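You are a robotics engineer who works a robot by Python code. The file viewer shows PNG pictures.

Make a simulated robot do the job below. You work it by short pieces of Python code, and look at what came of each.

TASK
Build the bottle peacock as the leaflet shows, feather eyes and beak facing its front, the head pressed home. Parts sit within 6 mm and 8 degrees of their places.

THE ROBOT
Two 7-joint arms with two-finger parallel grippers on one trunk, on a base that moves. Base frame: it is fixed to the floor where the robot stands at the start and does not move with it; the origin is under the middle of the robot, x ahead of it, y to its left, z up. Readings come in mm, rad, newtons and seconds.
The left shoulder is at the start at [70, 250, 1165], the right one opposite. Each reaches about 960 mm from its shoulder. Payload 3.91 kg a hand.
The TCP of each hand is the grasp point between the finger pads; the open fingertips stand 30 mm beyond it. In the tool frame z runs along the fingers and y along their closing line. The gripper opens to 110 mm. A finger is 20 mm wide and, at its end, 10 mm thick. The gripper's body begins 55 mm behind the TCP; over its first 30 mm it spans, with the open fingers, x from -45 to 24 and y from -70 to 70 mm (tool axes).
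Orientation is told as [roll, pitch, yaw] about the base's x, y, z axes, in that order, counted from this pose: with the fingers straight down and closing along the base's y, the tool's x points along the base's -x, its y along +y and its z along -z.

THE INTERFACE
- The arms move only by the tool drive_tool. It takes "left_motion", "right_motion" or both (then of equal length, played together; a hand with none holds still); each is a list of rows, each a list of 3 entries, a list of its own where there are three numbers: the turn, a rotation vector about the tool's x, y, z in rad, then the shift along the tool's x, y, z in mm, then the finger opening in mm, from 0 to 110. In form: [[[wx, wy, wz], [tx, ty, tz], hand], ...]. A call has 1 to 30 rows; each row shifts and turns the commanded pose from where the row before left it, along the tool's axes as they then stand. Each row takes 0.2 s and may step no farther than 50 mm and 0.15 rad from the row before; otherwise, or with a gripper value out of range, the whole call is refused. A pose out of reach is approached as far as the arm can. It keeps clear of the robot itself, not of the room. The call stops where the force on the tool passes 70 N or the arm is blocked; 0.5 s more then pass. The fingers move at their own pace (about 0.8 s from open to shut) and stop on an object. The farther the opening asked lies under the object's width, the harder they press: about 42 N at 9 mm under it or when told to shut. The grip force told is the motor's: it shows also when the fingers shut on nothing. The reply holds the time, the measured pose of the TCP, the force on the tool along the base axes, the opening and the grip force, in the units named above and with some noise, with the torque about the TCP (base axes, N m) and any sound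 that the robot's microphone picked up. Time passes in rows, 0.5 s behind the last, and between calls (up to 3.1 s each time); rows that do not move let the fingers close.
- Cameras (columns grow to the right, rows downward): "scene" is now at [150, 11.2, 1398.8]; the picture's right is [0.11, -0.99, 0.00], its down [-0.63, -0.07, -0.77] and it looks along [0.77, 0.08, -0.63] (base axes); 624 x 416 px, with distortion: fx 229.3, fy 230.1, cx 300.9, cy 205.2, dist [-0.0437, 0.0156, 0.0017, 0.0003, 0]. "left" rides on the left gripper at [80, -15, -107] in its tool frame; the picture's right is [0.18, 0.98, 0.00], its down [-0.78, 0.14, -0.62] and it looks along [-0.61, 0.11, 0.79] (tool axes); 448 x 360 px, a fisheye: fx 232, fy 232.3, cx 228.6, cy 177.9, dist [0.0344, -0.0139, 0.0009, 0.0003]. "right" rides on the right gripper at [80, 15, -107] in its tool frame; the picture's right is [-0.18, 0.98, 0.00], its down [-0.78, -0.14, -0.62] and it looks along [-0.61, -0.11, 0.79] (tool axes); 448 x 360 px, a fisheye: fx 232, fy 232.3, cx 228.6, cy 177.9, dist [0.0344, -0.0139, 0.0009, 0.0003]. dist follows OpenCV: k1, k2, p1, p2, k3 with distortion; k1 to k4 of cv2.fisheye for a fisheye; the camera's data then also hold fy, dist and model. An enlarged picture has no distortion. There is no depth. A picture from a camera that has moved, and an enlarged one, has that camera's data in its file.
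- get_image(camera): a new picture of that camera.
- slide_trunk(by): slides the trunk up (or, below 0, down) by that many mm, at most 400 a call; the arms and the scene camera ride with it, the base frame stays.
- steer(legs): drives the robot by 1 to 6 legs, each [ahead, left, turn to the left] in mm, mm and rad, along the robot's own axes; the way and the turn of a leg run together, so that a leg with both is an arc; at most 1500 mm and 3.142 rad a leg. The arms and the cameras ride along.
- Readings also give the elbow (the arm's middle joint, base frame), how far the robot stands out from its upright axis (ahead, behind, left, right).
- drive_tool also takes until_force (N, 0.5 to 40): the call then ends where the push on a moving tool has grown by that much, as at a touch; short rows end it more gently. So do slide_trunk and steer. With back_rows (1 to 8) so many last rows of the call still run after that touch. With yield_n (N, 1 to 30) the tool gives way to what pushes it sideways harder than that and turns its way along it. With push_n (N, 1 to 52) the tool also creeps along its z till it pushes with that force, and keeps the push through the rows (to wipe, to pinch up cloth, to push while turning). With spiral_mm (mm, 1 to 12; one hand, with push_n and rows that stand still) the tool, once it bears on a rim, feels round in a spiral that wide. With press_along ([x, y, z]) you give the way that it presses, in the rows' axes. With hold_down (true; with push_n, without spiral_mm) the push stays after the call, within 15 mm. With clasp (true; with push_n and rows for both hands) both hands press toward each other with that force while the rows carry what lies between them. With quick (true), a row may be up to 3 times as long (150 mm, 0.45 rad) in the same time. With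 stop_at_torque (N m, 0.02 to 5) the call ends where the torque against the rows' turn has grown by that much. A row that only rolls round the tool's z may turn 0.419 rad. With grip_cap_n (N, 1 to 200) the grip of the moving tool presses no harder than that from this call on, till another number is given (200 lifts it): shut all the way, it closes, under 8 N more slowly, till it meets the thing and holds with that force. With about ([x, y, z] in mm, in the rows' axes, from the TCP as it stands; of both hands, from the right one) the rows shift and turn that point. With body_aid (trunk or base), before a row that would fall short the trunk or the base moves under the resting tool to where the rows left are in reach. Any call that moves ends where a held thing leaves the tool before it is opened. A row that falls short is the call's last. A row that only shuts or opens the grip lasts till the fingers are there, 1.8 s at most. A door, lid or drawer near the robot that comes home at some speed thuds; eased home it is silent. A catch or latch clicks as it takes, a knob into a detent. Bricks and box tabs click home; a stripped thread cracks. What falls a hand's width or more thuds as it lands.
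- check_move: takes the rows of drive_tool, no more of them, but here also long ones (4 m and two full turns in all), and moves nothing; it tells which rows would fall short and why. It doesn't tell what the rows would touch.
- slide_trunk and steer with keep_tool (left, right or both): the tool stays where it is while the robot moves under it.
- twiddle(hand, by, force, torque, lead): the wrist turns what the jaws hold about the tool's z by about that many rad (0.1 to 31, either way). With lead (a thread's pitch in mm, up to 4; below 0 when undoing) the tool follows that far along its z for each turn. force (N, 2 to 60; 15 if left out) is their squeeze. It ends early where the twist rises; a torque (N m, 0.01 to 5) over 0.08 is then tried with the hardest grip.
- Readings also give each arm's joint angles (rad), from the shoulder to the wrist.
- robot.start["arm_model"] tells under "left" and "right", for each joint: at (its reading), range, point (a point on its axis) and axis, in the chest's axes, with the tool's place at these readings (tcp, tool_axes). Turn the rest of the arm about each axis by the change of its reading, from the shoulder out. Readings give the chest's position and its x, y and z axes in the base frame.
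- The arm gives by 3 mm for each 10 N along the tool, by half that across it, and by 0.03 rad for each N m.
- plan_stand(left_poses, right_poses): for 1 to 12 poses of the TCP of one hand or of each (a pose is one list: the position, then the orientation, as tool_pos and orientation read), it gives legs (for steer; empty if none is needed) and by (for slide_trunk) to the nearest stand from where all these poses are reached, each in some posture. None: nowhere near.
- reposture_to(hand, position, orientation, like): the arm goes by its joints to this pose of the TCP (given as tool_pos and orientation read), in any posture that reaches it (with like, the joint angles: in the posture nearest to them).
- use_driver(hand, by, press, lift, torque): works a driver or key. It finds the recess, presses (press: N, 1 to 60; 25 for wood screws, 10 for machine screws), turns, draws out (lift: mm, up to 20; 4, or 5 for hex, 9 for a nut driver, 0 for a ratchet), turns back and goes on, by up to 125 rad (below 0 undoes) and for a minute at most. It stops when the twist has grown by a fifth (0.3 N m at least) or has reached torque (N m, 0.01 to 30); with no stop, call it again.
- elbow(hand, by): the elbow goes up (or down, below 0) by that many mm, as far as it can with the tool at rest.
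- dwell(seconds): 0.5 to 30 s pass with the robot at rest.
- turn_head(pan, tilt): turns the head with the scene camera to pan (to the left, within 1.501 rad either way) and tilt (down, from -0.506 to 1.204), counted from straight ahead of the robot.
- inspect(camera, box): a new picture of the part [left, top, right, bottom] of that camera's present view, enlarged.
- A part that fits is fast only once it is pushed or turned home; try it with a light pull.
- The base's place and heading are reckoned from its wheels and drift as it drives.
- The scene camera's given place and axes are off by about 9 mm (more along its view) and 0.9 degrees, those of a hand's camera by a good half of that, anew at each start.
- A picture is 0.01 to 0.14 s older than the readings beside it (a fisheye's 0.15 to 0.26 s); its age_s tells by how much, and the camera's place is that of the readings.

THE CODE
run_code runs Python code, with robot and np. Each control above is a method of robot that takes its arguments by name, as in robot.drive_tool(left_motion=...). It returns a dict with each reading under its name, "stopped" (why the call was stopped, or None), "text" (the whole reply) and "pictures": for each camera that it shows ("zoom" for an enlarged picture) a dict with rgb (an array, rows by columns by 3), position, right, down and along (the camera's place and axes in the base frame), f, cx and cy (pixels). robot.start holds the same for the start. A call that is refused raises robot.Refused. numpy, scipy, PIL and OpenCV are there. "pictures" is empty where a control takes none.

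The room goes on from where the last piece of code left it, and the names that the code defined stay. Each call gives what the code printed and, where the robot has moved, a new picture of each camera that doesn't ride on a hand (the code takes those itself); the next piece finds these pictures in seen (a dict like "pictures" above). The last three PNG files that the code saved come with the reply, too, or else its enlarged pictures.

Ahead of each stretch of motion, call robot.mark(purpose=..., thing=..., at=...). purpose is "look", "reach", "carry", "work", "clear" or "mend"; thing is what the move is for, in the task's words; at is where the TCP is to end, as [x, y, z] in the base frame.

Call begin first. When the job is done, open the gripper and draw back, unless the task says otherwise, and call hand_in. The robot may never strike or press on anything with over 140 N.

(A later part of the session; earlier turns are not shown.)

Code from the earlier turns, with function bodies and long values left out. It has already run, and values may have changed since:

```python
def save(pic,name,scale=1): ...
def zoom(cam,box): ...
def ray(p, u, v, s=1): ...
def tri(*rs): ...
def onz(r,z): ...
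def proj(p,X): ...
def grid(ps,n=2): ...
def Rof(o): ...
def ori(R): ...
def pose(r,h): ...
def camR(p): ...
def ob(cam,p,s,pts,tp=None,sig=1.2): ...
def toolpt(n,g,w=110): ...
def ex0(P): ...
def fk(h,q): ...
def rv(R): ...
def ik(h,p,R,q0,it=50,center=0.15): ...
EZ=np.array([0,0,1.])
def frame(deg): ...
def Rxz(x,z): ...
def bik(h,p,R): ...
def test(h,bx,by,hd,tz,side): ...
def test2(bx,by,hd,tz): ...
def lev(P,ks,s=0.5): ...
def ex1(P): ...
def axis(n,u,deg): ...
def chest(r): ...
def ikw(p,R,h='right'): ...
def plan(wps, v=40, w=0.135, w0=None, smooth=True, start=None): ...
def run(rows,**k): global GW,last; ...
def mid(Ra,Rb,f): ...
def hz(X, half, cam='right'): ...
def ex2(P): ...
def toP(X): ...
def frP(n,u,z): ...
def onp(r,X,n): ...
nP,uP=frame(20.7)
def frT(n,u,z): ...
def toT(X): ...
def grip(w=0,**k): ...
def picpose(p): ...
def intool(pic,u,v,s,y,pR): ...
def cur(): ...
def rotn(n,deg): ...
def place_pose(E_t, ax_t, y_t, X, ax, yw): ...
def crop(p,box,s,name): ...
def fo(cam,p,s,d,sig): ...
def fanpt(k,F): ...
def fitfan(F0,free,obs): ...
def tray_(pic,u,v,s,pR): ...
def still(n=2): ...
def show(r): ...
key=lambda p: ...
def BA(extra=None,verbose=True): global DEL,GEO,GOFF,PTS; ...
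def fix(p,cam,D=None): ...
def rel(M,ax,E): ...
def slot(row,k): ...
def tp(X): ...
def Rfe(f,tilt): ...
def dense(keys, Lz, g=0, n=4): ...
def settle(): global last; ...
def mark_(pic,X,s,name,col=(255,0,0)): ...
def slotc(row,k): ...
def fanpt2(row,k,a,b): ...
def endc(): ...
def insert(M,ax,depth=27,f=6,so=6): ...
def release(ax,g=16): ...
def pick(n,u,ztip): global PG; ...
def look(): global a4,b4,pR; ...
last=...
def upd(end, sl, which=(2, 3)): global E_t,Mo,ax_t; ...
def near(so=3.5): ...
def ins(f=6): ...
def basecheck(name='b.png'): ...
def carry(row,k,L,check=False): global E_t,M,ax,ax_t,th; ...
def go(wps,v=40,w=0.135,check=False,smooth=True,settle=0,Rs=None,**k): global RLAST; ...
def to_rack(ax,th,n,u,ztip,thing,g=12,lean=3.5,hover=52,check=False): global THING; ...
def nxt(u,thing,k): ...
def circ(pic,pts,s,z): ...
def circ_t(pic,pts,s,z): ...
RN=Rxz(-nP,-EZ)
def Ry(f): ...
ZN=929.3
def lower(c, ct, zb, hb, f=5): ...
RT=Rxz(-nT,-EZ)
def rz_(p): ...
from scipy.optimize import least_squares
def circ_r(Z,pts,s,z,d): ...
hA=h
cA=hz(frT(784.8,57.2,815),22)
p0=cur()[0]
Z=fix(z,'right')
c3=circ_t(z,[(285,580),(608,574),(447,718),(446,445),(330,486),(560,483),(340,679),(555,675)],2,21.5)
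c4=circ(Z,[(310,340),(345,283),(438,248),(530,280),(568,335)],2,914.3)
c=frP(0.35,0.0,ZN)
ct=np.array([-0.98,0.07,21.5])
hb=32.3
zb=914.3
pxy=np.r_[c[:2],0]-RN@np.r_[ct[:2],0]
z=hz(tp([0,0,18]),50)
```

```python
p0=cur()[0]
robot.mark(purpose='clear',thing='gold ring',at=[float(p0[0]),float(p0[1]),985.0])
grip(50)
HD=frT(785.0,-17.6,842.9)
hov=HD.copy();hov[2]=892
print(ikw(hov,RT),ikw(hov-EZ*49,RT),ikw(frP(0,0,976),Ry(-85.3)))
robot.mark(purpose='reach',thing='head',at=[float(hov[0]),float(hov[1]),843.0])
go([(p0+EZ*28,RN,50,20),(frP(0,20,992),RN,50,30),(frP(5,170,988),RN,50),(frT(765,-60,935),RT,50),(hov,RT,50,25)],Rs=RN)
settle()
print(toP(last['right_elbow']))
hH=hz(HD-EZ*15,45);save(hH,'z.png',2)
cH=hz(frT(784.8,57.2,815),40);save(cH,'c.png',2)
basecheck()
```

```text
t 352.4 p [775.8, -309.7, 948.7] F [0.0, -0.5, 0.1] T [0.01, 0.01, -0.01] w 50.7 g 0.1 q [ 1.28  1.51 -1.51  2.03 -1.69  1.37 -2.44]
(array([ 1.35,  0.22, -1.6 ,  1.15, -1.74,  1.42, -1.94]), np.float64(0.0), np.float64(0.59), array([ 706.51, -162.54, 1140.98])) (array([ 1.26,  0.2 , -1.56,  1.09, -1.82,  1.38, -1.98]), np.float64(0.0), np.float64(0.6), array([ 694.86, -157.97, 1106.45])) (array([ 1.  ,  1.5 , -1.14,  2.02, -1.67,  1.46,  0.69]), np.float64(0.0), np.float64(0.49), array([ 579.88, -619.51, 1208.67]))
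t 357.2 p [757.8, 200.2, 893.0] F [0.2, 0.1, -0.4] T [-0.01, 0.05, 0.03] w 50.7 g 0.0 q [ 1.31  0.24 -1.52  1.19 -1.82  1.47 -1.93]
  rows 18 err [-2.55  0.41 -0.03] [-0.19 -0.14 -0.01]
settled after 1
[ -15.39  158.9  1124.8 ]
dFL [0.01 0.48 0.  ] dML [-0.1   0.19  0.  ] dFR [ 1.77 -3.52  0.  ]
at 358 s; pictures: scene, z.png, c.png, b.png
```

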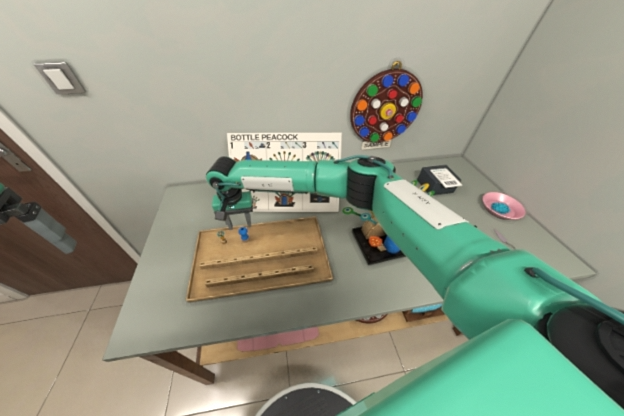

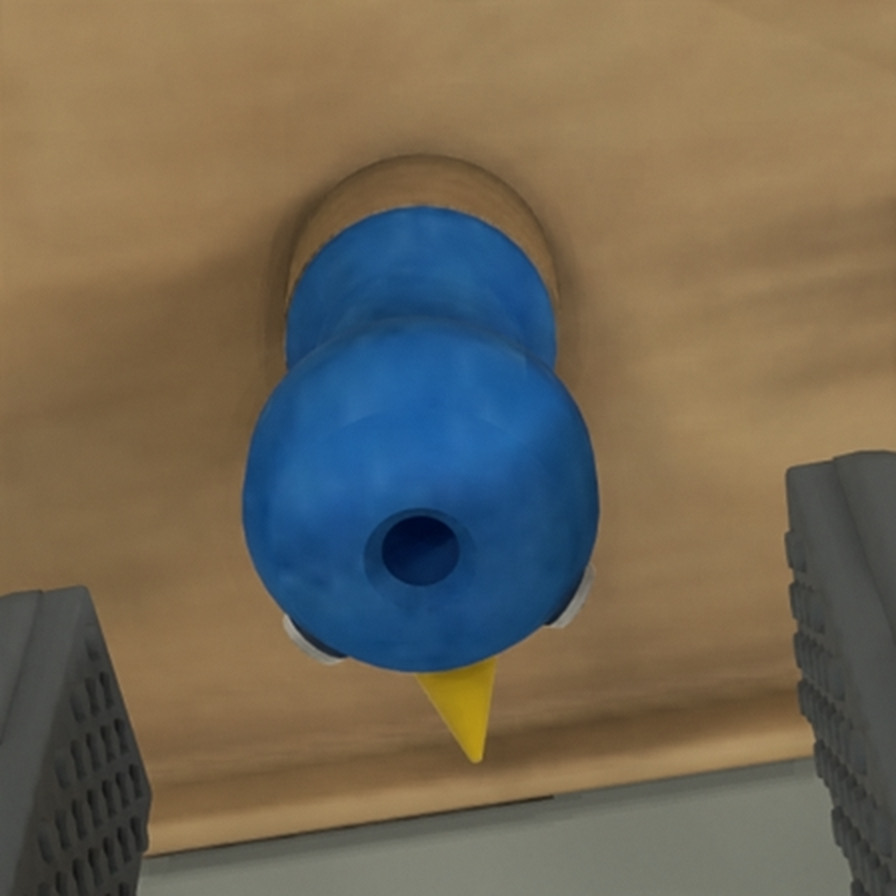

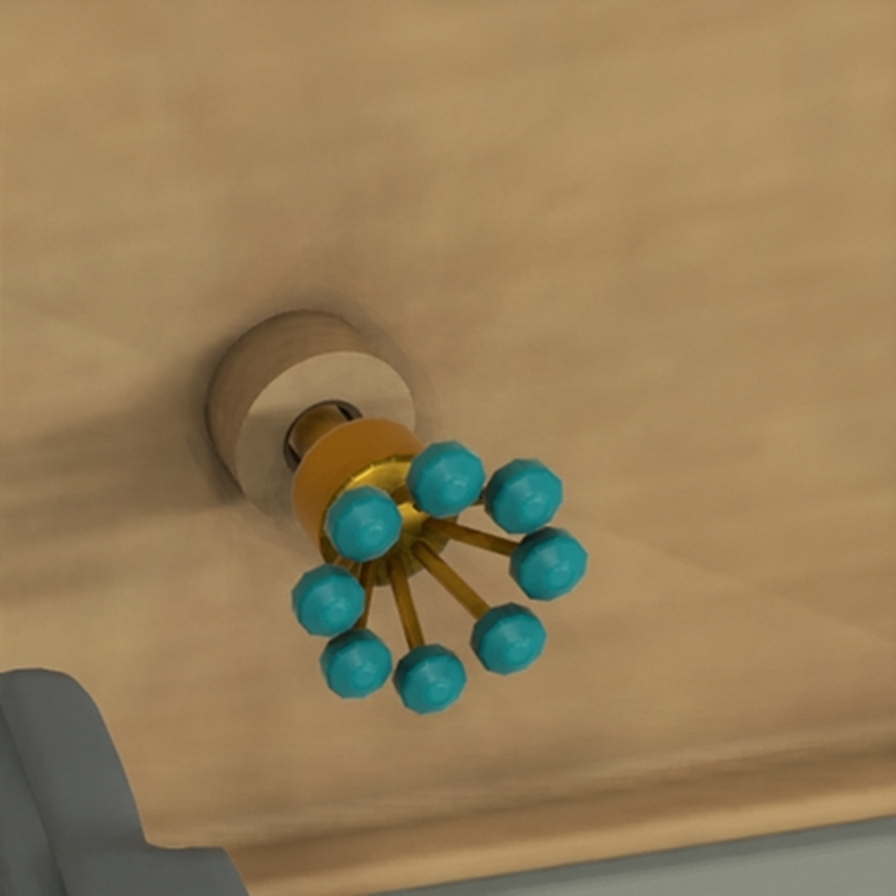

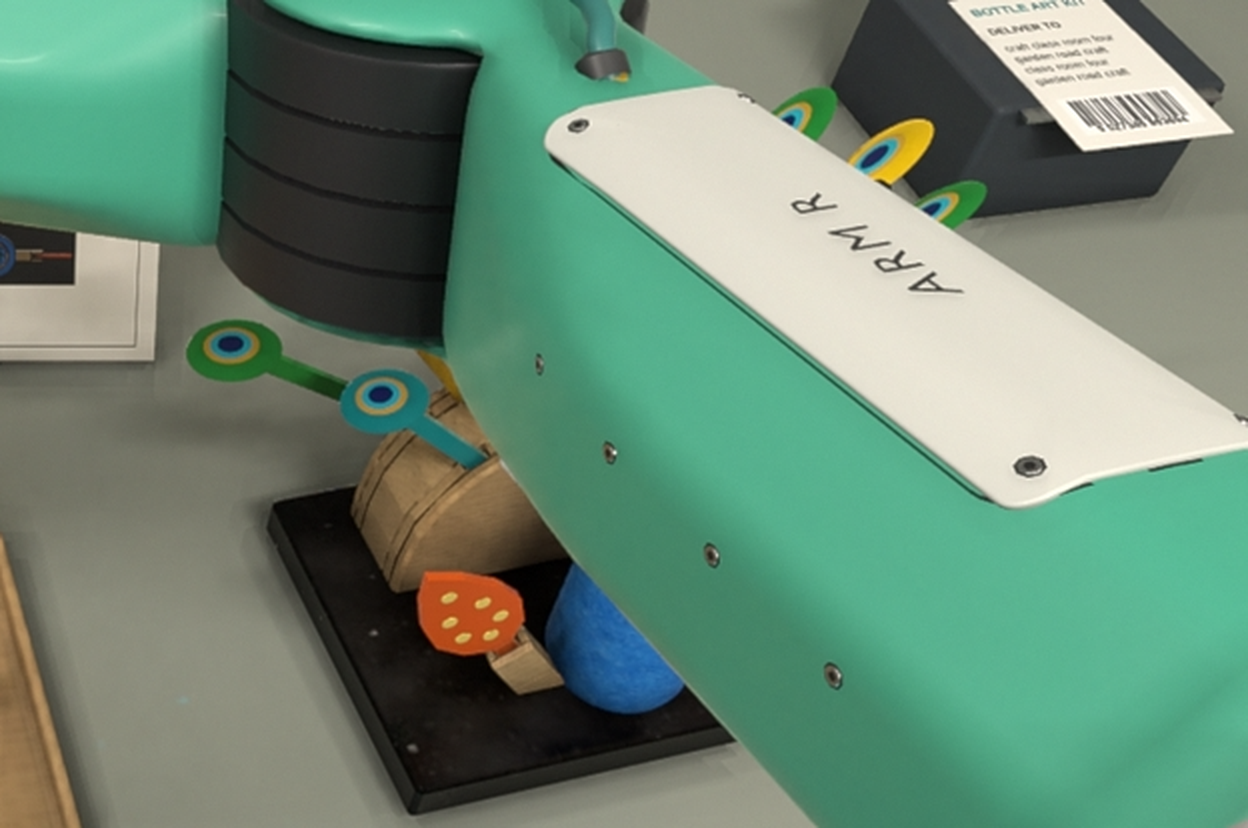

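```python
Hh=fix(hH,'right');HA=fix(hA,'right');CA=fix(cA,'right');Ch=fix(cH,'right')
hole=tri(ray(Hh,420,556,2),ray(HA,744,549,2),ray(CA,687,707,2));print(hole)
beak=tri(ray(Hh,478,762,2),ray(HA,531,664,2),ray(CA,348,886,2));print(beak)
```

```text
(array([760.14, 197.68, 843.41]), [0.5, 0.2, 0.3])
(array([789.77, 206.37, 828.28]), [0.2, 0.1, 0.1])
at 358 s; pictures: none, as the robot has not moved
```

```python
h0=onz(ray(Hh,420,556,2),843.3);b0=onz(ray(Hh,478,762,2),828.5);d=b0-h0;print(toT(h0),toT(b0),'beak az',np.degrees(np.arctan2(d[1],d[0])))
print('hole outer',circ(Hh,[(365,558),(476,556),(420,508),(420,606)],2,843.3))
print('holder foot',circ(Hh,[(290,262),(330,192),(425,154),(510,187),(552,250)],2,784.7))
for zf in (796,797,798,799): print('flange',circ(Hh,[(287,330),(310,262),(360,220),(424,206),(490,222),(535,262),(556,330)],2,zf))
# profile: for silhouette rays, the least distance to the vertical axis and its height
def prof(P,pts,ax):
    for uv in pts:
        o,d=ray(P,*uv,2);t=-((o-ax)[:2]@d[:2])/(d[:2]@d[:2]);X=o+t*d;print(uv,'r %.1f z %.1f'%(np.linalg.norm((X-ax)[:2]),X[2]))
ax=hole[0]
prof(CA,[(200,598),(303,663),(310,715),(425,410),(530,463),(570,466),(680,461),(740,480),(800,510),(845,590),(440,808),(540,815),(600,808),(125,590)],ax)
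prof(Hh,[(243,510),(599,500),(287,372),(556,370)],h0)
# sphere fit
pts=[(243,510),(255,430),(250,560),(285,617),(360,662),(425,672),(500,657),(570,595),(599,500),(585,420)]
def res(x): return [np.linalg.norm(np.cross(x[:3]-o,d))-x[3] for o,d in [ray(Hh,*uv,2) for uv in pts]]+[(x[0]-h0[0])*.5,(x[1]-h0[1])*.5]
r=least_squares(res,np.r_[h0-EZ*14,15]);print(r.x,np.round(r.fun,2))
print(cur()[0])
```

```text
[784.73 -19.39 843.3 ] [815.66 -19.24 828.5 ] beak az 16.27811946087429
hole outer (array([759.84, 197.72, 843.3 ]), np.float64(9.22), np.float64(0.03))
holder foot (array([759.95, 197.97, 784.7 ]), np.float64(28.21), np.float64(0.09))
flange (array([760.56, 197.96, 796.  ]), np.float64(27.24), np.float64(0.09))
flange (array([760.14, 197.92, 797.  ]), np.float64(27.11), np.float64(0.09))
flange (array([759.73, 197.88, 798.  ]), np.float64(26.98), np.float64(0.09))
flange (array([759.31, 197.84, 799.  ]), np.float64(26.85), np.float64(0.09))
(200, 598) r 11.2 z 807.6
(303, 663) r 11.3 z 820.0
(310, 715) r 14.5 z 824.8
(425, 410) r 10.3 z 807.5
(530, 463) r 10.0 z 818.3
(570, 466) r 11.1 z 821.0
(680, 461) r 14.5 z 827.1
(740, 480) r 15.0 z 831.6
(800, 510) r 14.8 z 836.6
(845, 590) r 11.3 z 843.6
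(440, 808) r 15.1 z 839.2
(540, 815) r 11.7 z 844.4
(600, 808) r 9.1 z 846.6
(125, 590) r 14.0 z 801.6
(243, 510) r 15.1 z 840.1
(599, 500) r 15.4 z 838.6
(287, 372) r 12.8 z 810.3
(556, 370) r 13.1 z 810.3
[759.66 197.68 832.3   15.62] [-0.07 -0.23  0.32  0.27 -0.22 -0.29  0.08  0.13 -0.01  0.02 -0.01  0.01]
[756.99 199.84 891.97]
at 358 s; pictures: none, as the robot has not moved
```

```python
g=np.array([759.85,197.75,845.0])
go([(g+EZ*28,RT,46,16),(g,RT,44,10)],smooth=False)
print(cur()[0]-g)
z=hz(tp([0,0,15]),55);save(z,'z.png',2)
```

```text
t 359.1 p [760.4, 196.1, 845.7] F [0.1, 0.5, -0.7] T [0.02, 0.0, -0.01] w 43.7 g 0.0 q [ 1.25  0.22 -1.54  1.13 -1.84  1.4  -1.96]
  rows 5 err [ 1.61 -0.66 -0.65] [0.01 0.04 0.03]
[ 1.61 -0.66 -0.65]
at 359 s; pictures: scene, z.png
```

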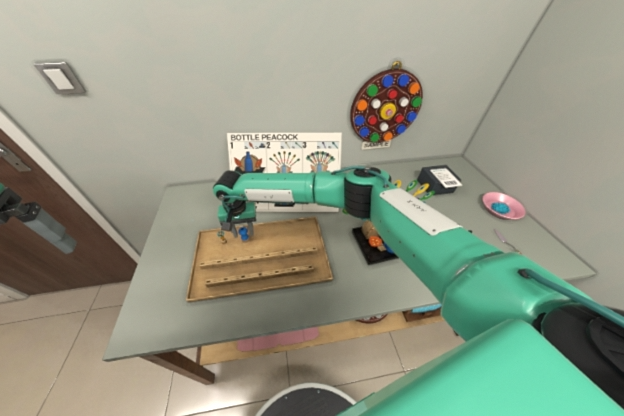

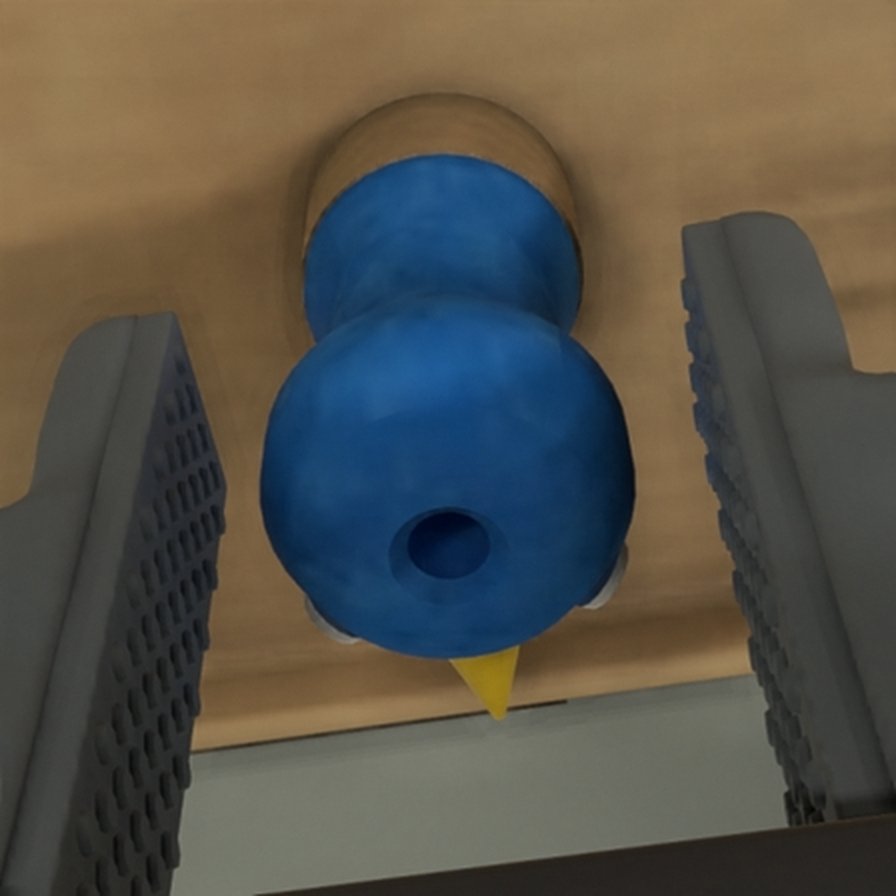

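```python
for zt in (0.5,1.5,2.5):
    print(circ_t(z,[(389,556),(511,554),(449,506),(450,604)],2,zt),circ_t(z,[(306,275),(330,205),(380,167),(445,154),(510,170),(555,210),(581,275)],2,zt+45.8), circ_t(z,[(306,215),(345,135),(443,93),(535,128),(577,205)],2,zt+58.6))
```

```text
(array([0.37, 0.23, 0.5 ]), np.float64(9.51), np.float64(0.01)) (array([-0.08,  0.2 , 46.3 ]), np.float64(26.98), np.float64(0.21)) (array([-0.11,  0.42, 59.1 ]), np.float64(28.15), np.float64(0.14))
(array([-0.35,  0.12,  1.5 ]), np.float64(9.6), np.float64(0.01)) (array([-0.6 ,  0.13, 47.3 ]), np.float64(27.15), np.float64(0.21)) (array([-0.59,  0.35, 60.1 ]), np.float64(28.31), np.float64(0.14))
(array([-1.08,  0.02,  2.5 ]), np.float64(9.68), np.float64(0.01)) (array([-1.13,  0.05, 48.3 ]), np.float64(27.32), np.float64(0.21)) (array([-1.07,  0.28, 61.1 ]), np.float64(28.47), np.float64(0.14))
at 359 s; pictures: none, as the robot has not moved
```

```python
grip(0,grip_cap_n=200)
zg=hz(tp([0,0,15]),55);save(zg,'z0.png',2)
p0=cur()[0];print(p0)
robot.mark(purpose='carry',thing='head',at=[float(x) for x in frP(0,0,976)])
go([(p0+EZ*16,RT,0,8),(p0+EZ*40,RT,0,14)],smooth=False)
z=hz(tp([0,0,15]),55);save(z,'z.png',2)
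s=hz(tp([0,0,35]),13,'scene');save(s,'s.png',2)
```

```text
t 359.9 p [760.0, 196.3, 845.7] F [-0.2, 0.1, -0.5] T [-0.03, 0.01, 0.02] w 30.8 g 42.4 q [ 1.25  0.22 -1.54  1.13 -1.84  1.4  -1.96]
[761.12 197.28 844.4 ]
t 361.2 p [760.9, 199.0, 884.5] F [-0.5, 0.1, 0.1] T [0.01, 0.0, 0.03] w 30.8 g 42.2 q [ 1.3   0.24 -1.52  1.18 -1.81  1.45 -1.94]
  rows 4 err [0.4  0.11 1.14] [0.33 0.21 0.1 ]
at 361 s; pictures: scene, z0.png, z.png, s.png
```

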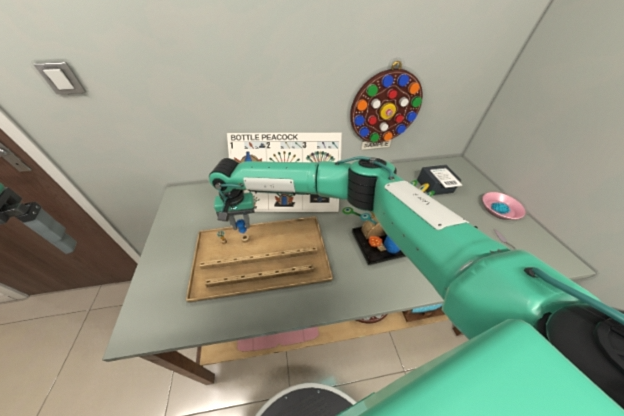

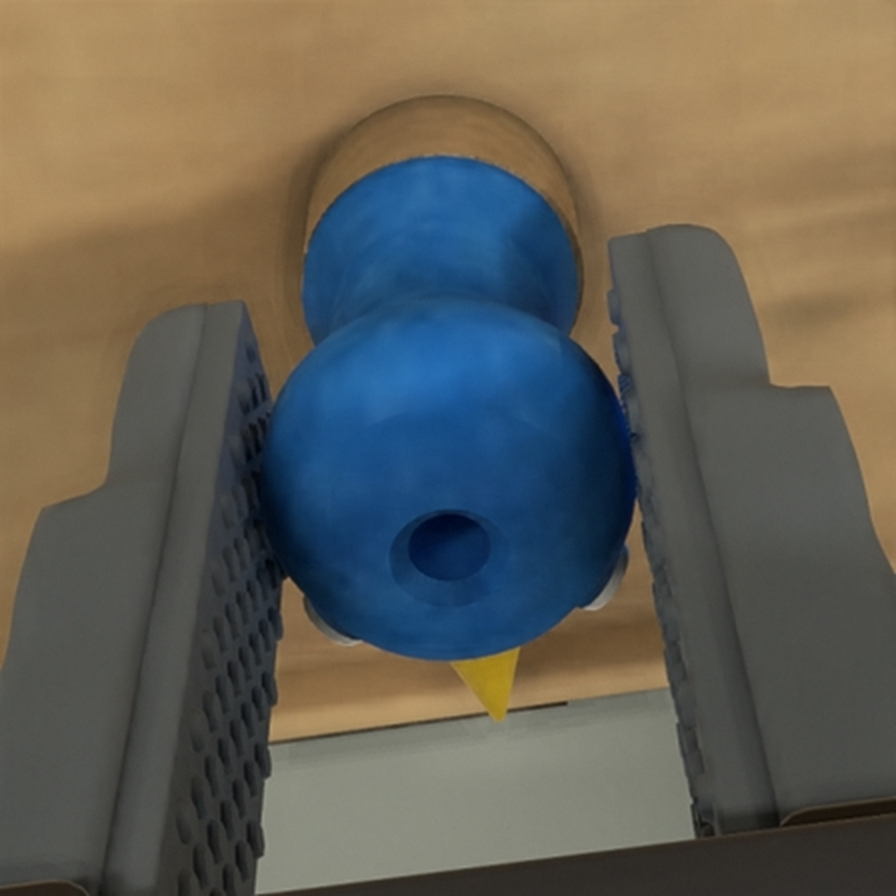

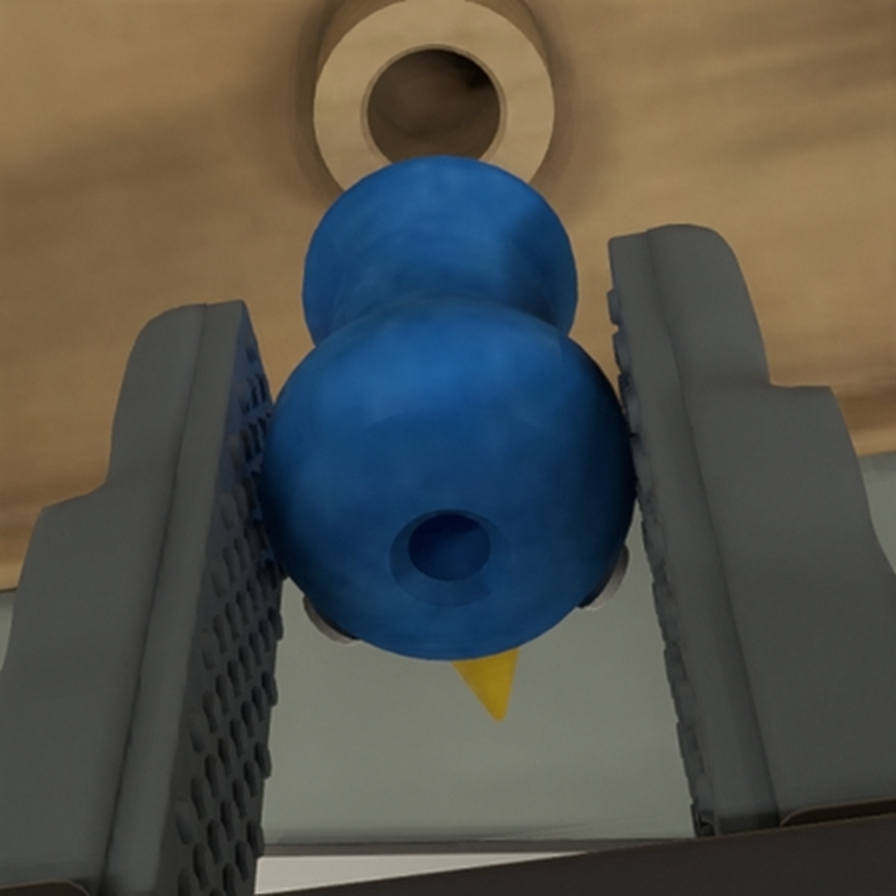

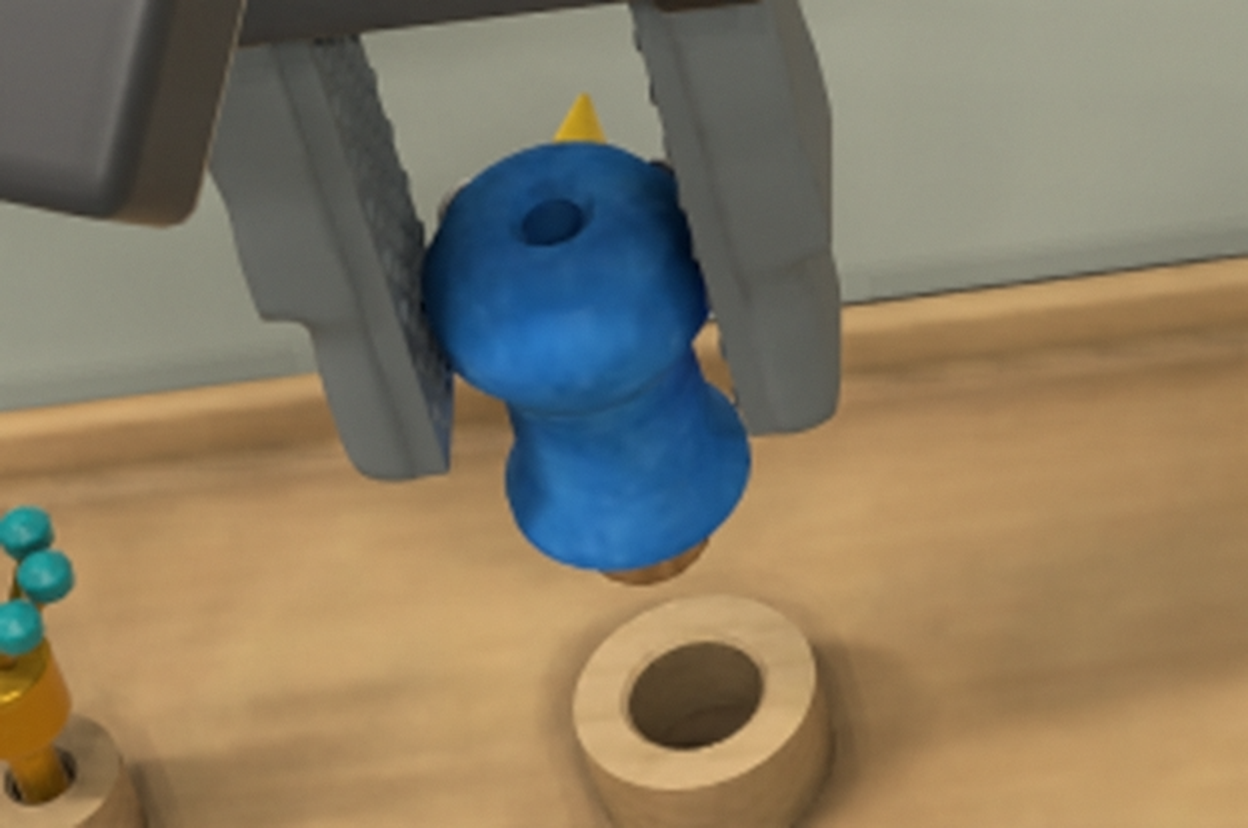

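```python
zheld=z
p0=cur()[0];RH=Ry(-85.3)
wps=[(frT(770,-35,925),Ry(72),0),(frT(735,-110,990),Ry(35),0),(frP(5,190,1018),Ry(-20),0),(frP(0,50,1022),Ry(-72),0),(frP(0,5,1018),RH,0),(frP(0,0,1004),RH,0,10)]
go(wps,w=0.142,check=True)
print(len(plan(wps,40,0.142)))
```

```text
25 every row is in reach
25
at 361 s; pictures: scene
```

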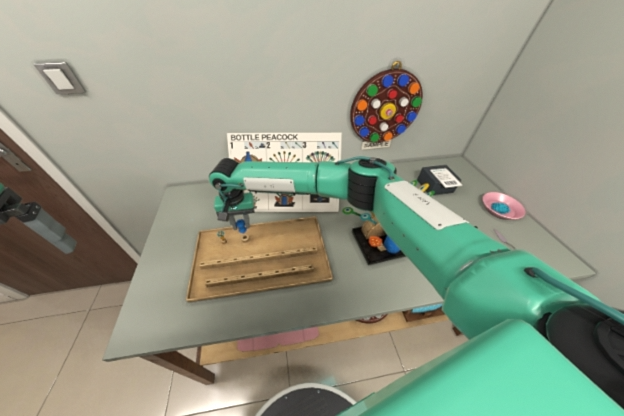

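```python
go(wps,w=0.142)
settle()
z=hz(frP(0,0,ZN+18),50);save(z,'z.png',2)
s=hz(frP(0,0,ZN+18),16,'scene');save(s,'s.png',2)
pr=robot.get_image(camera='right')['pictures']['right'];save(pr,'r.png',2)
```

```text
t 367.2 p [776.6, -307.9, 1004.4] F [0.6, -0.1, 0.1] T [-0.01, 0.01, -0.01] w 30.8 g 42.0 q [ 1.14  1.52 -1.22  2.05 -1.62  1.51  0.69]
  rows 25 err [-0.66  1.69 -0.03] [0.03 0.2  0.02]
settled after 1
at 368 s; pictures: scene, z.png, s.png, r.png
```

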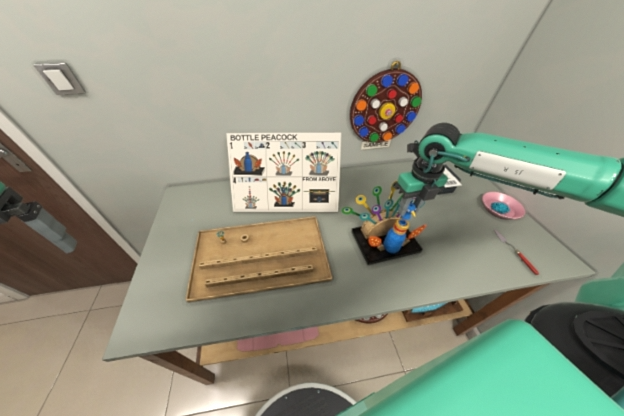

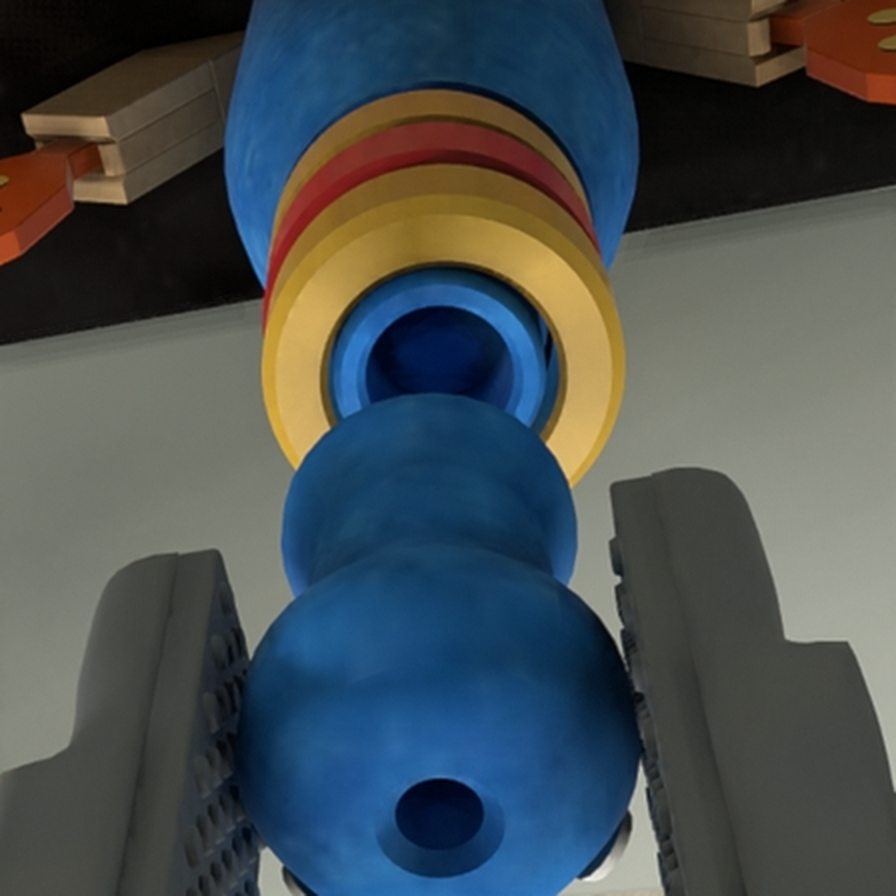

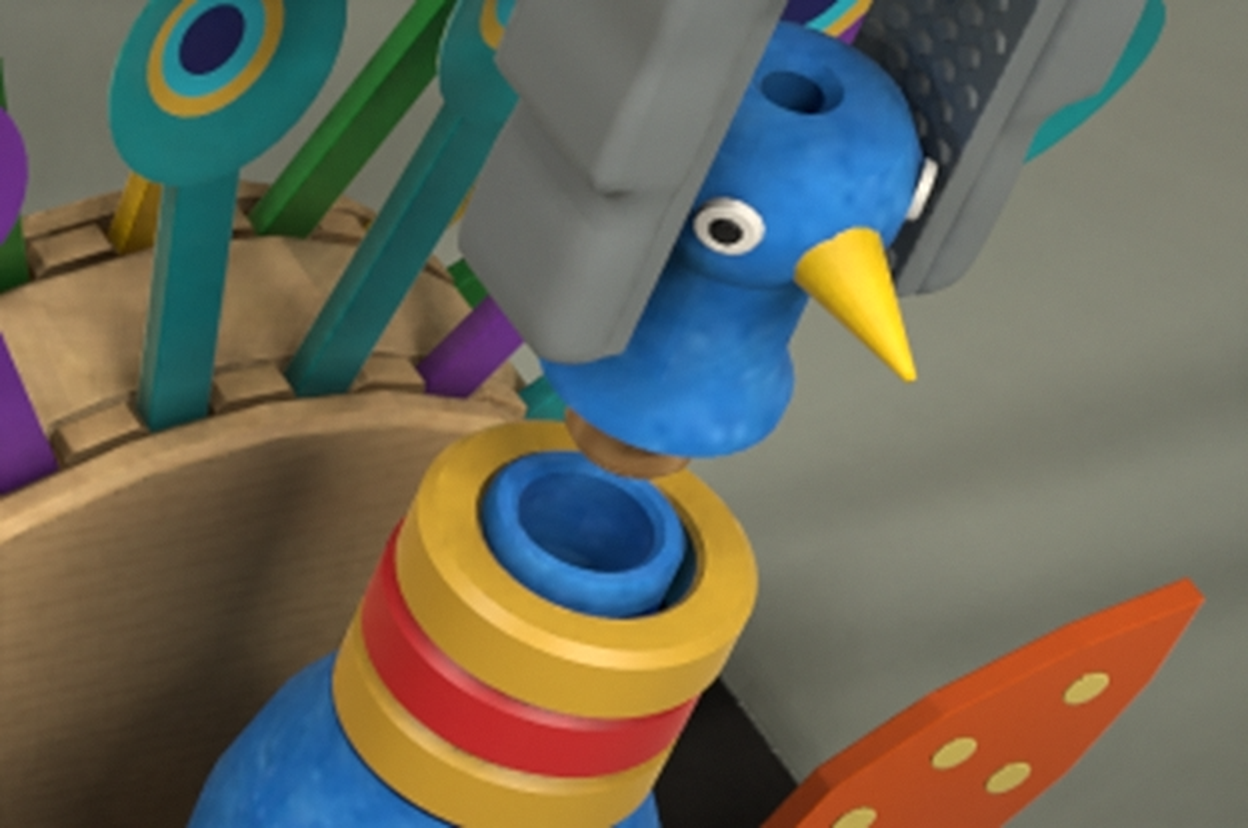

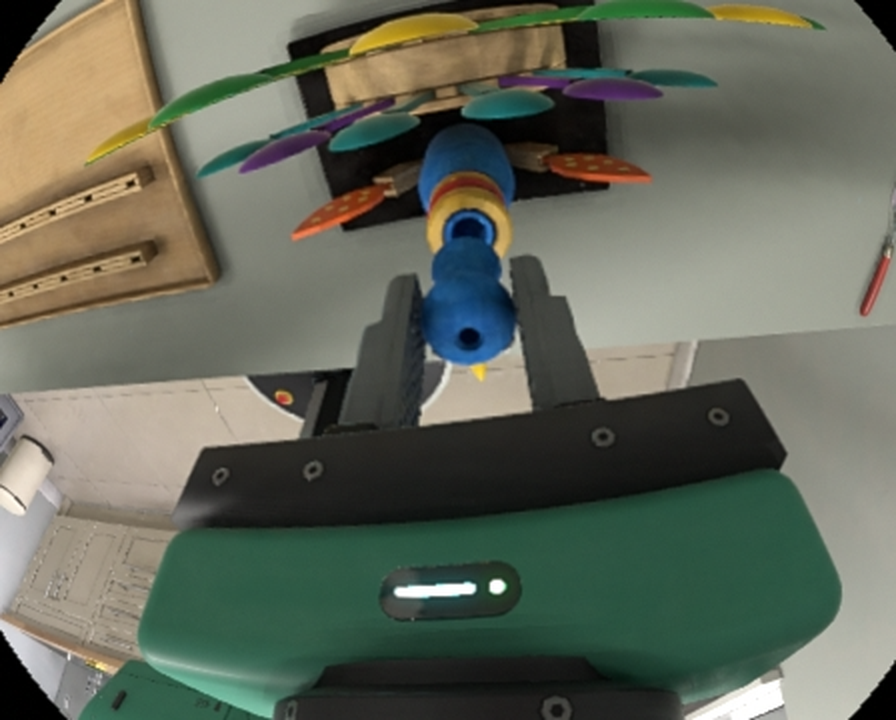

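```python
Z=fix(z,'right');S=fix(s,'scene')
for zz in (ZN-1.5,ZN,ZN+1.5):
    c=circ(Z,[(365,378),(372,345),(400,316),(438,305),(478,316),(505,345),(514,378)],2,zz-1);print('bore',toP(c[0]),c[1:])
    c=circ(Z,[(321,370),(345,305),(385,273),(442,261),(500,274),(545,312),(567,375)],2,zz-3.6);print('gold in',toP(c[0]),c[1:])
    c=circ(Z,[(276,365),(310,270),(370,226),(441,213),(515,228),(575,275),(612,365)],2,zz-3.6);print('gold out',toP(c[0]),c[1:])
for zt in (0.5,1.5):
    a=circ_t(z,[(375,828),(505,826),(440,777),(440,877)],2,zt);b=circ_t(z,[(281,535),(300,462),(355,412),(428,394),(500,410),(555,460),(577,530)],2,zt+45.8)
    print(a,b,toP(tp(a[0])),toP(tp(b[0])))
print('tcp',toP(cur()[0]))
# scene: neck bore centre, head hole, beak tip
print('scene bore',toP(onz(ray(S,586,521,2),ZN-0.5)),'hole',toP(onz(ray(S,802,91,2),cur()[0][2]-1)))
X,e=tri(ray(S,586,521,2),ray(Z,440,375,2));print('tri bore',toP(X),e)
X,e=tri(ray(S,802,91,2),ray(Z,440,827,2));print('tri hole',toP(X),e)
```

```text
bore [  0.83   0.18 926.8 ] (np.float64(15.4), np.float64(0.1))
gold in [ -0.82   0.02 924.2 ] (np.float64(25.9), np.float64(0.15))
gold out [ -0.63   0.09 924.2 ] (np.float64(35.31), np.float64(0.26))
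bore [  1.48   0.09 928.3 ] (np.float64(15.28), np.float64(0.1))
gold in [ -0.16  -0.06 925.7 ] (np.float64(25.7), np.float64(0.15))
gold out [  0.03   0.01 925.7 ] (np.float64(35.03), np.float64(0.26))
bore [  2.13   0.01 929.8 ] (np.float64(15.15), np.float64(0.1))
gold in [  0.49  -0.14 927.2 ] (np.float64(25.5), np.float64(0.15))
gold out [  0.68  -0.08 927.2 ] (np.float64(34.76), np.float64(0.25))
(array([0.01, 0.17, 0.5 ]), np.float64(9.26), np.float64(0.11)) (array([-0.26, -0.1 , 46.3 ]), np.float64(27.06), np.float64(0.13)) [  -0.07    1.56 1003.39] [ -0.49   1.92 957.59]
(array([-0.72,  0.07,  1.5 ]), np.float64(9.35), np.float64(0.11)) (array([-0.78, -0.17, 47.3 ]), np.float64(27.23), np.float64(0.13)) [  -0.81    1.66 1002.39] [ -1.02   1.99 956.59]
tcp [  -0.08    1.73 1003.89]
scene bore [ -0.93   0.36 928.8 ] hole [  -2.72    1.02 1002.89]
tri bore [  0.68  -0.5  926.83] [0.6, 0.6]
tri hole [  -1.7     1.05 1001.89] [0.8, 0.8]
at 368 s; pictures: none, as the robot has not moved
```

```python
p0=cur()[0];pxy=p0+nP*2.0-uP*1.7;pxy[2]=0
go([(pxy+EZ*993,RH,0,5),(pxy+EZ*974,RH,0,2)],until_force=6,smooth=False)
print(toP(cur()[0]))
z=hz(frP(0,0,ZN+18),50);save(z,'z.png',2)
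s=hz(frP(0,0,ZN+18),16,'scene');save(s,'s.png',2)
```

```text
t 370.4 p [781.0, -310.9, 981.8] F [-1.0, 0.8, -0.6] T [0.01, 0.04, -0.02] w 30.8 g 41.8 q [ 1.1   1.52 -1.25  2.03 -1.66  1.45  0.69]
  >> ["stopped in row 11 (right hand): the force on the tool changed by as much as was asked; the commanded pose now lies on the row's line, as far along as "]
  rows 12 err [-0.26 -0.4   6.7 ] [ 0.11 -0.26  0.11]
[  1.53  -0.25 980.7 ]
at 370 s; pictures: scene, z.png, s.png
```

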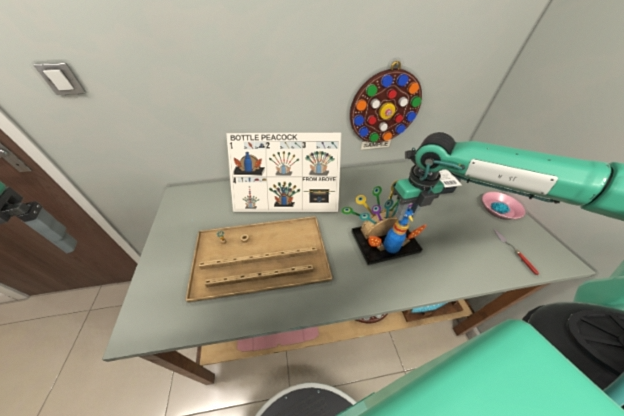

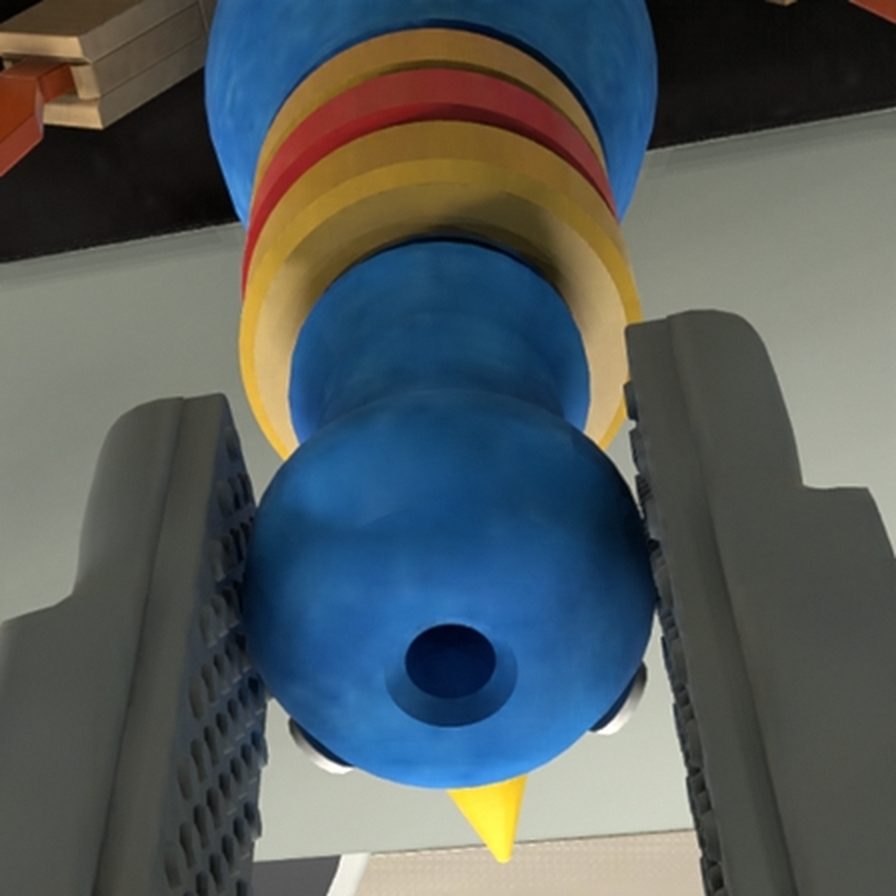

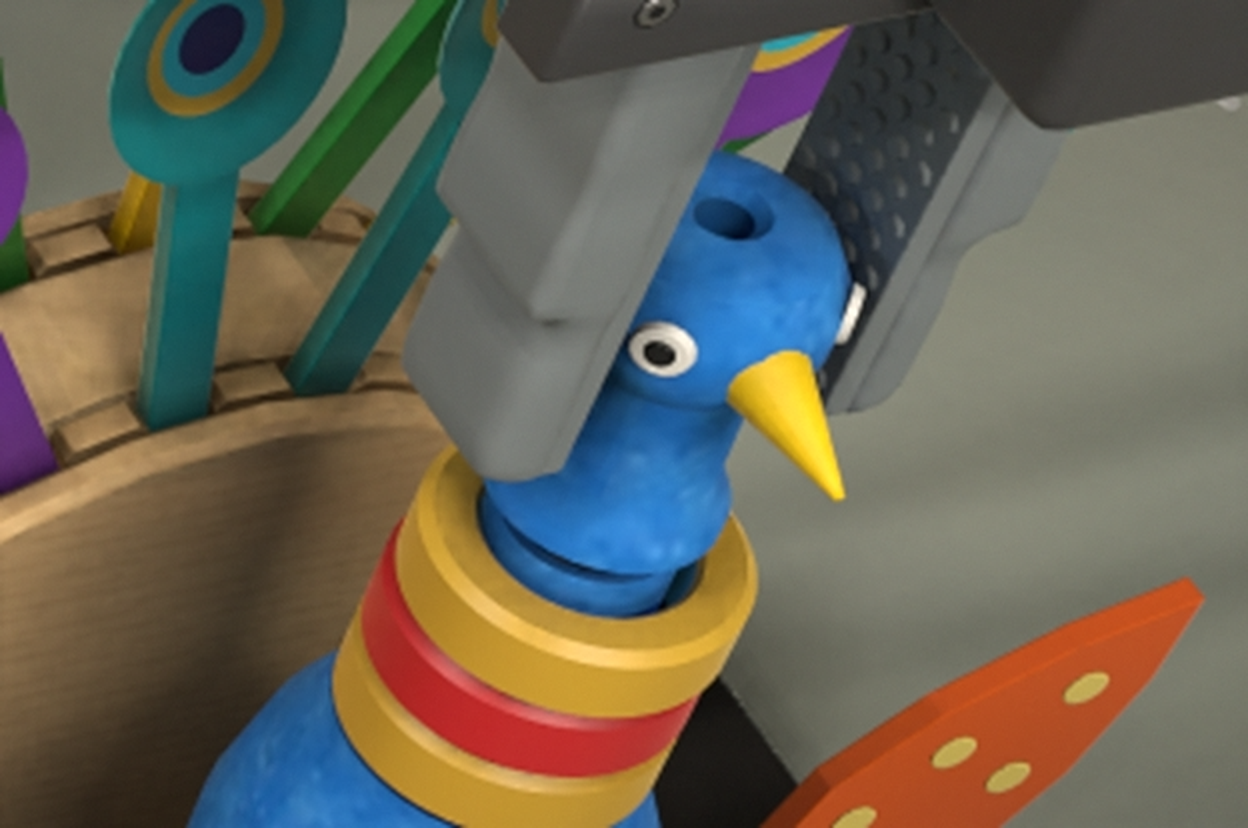

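```python
robot.mark(purpose='work',thing='head',at=[float(x) for x in cur()[0]-EZ*5])
r=run([[[0,0,0],[0,0,0],0]]*10,push_n=25)
print(r['text'])
print(toP(cur()[0]))
z=hz(frP(0,0,ZN+18),50);save(z,'z.png',2)
s=hz(frP(0,0,ZN+18),16,'scene');save(s,'s.png',2)
```

```text
t 372.6 p [781.1, -309.8, 973.3] F [-3.5, -1.7, 23.5] T [-0.03, 0.08, 0.01] w 31.1 g 42.0 q [ 1.08  1.51 -1.25  2.02 -1.68  1.42  0.68]
  >> ['heard: snap']
time: 372.6
left_tool_pos: [418.3, 354.9, 1204.2]
left_orientation: [-0.004, 0.0, 0.534]
left_ft_force: [-0.1, 1.1, -0.7]
left_mean force: [-0.12, -0.17, 0.17]
left_torque: [0.0, 0.04, 0.01]
left_width: 110.0
left_grip_force: 0.0
left_joint angles: [1.548, 0.96, -1.063, 2.063, 1.805, -2.004, 1.152]
left_elbow: [133.5, 529.6, 1235.9]
right_tool_pos: [781.1, -309.8, 973.3]
right_orientation: [0.0, 0.012, -2.778]
right_ft_force: [-3.5, -1.7, 23.5]
right_mean force: [-2.14, -0.69, 17.26]
right_torque: [-0.03, 0.08, 0.01]
right_width: 31.1
right_grip_force: 42.0
right_joint angles: [1.084, 1.513, -1.251, 2.023, -1.676, 1.422, 0.684]
right_elbow: [577.9, -619.5, 1215.0]
right joints allow a turn about the tool's z of: [2.269, -3.665]
trunk travel left (down, up): [-665.0, 275.0]
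robot x, y, heading: [151.6, -117.7, 0.538]
stands out: [545.0, 290.0, 651.0, 718.0]
chest position: [153.2, -115.1, 1229.9]
chest axes: [[0.8605, 0.5095, -0.0008], [-0.5095, 0.8605, -0.0013], [0.0, 0.0015, 1.0]]
head pan, tilt: [-0.4, 0.801]
heard: snap
[  1.77   0.84 972.98]
at 373 s; pictures: scene, z.png, s.png
```

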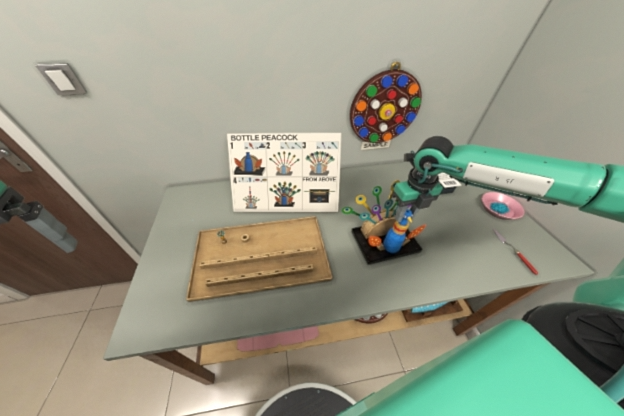

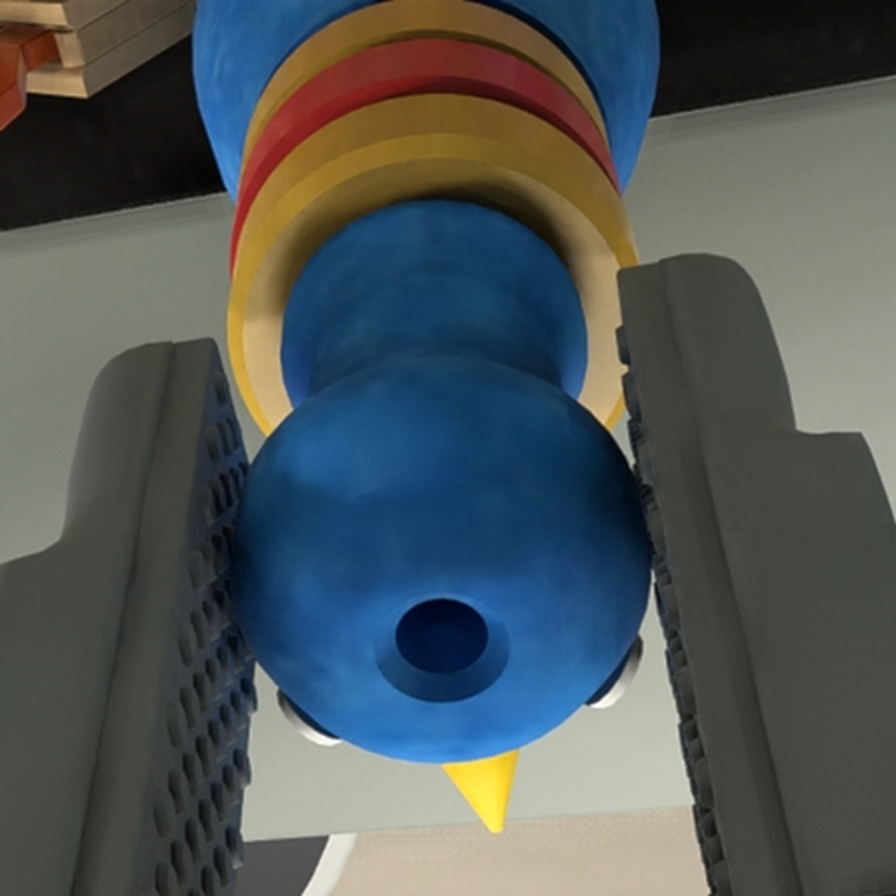

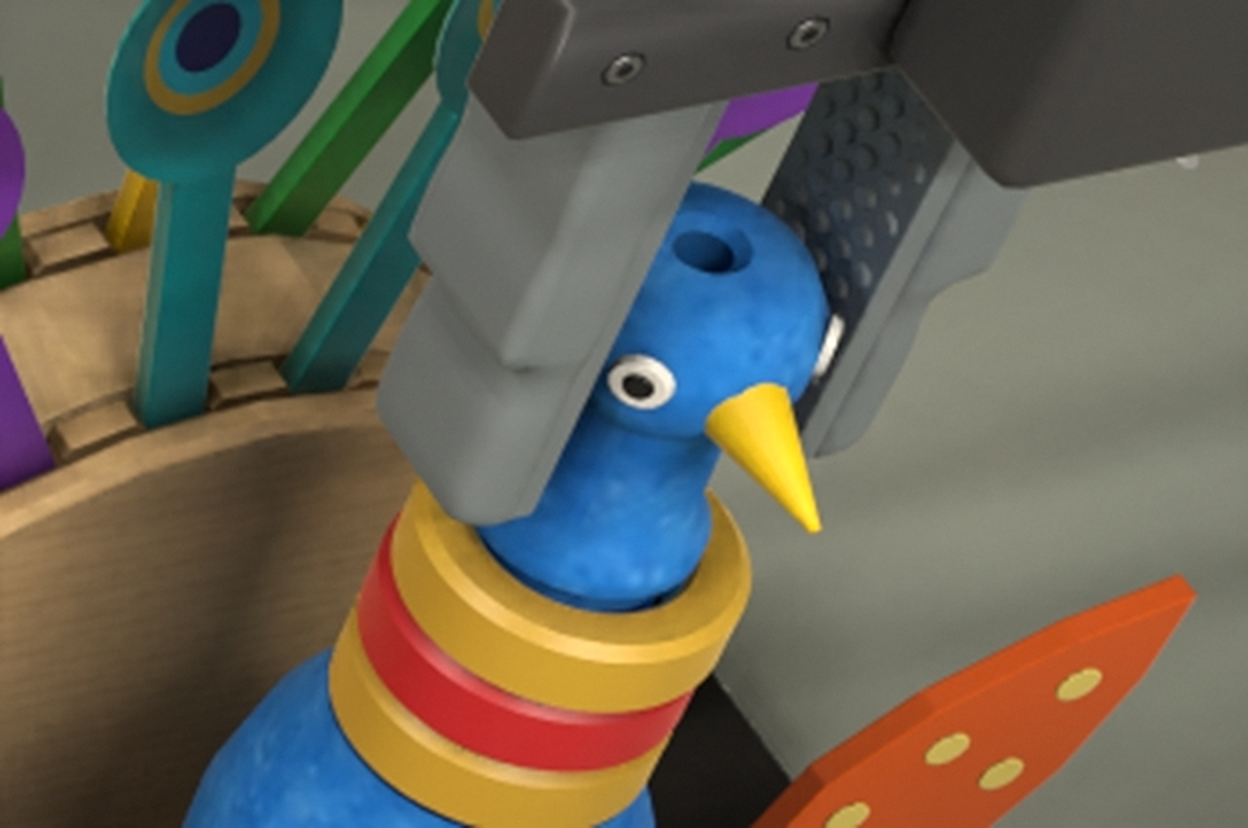

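```python
last=robot.dwell(seconds=0.5);show(last);print(last.get('right_mean force'),toP(cur()[0]))
s0=hz(frP(0,0,ZN+18),16,'scene');save(s0,'s.png',2)
```

```text
t 373.1 p [781.1, -309.8, 973.3] F [-4.4, -1.1, 23.6] T [-0.01, 0.06, -0.04] w 31.1 g 42.4 q [ 1.08  1.51 -1.25  2.02 -1.68  1.42  0.68]
[-4.09, -1.05, 23.75] [  1.75   0.84 973.  ]
at 373 s; pictures: scene, s.png
```

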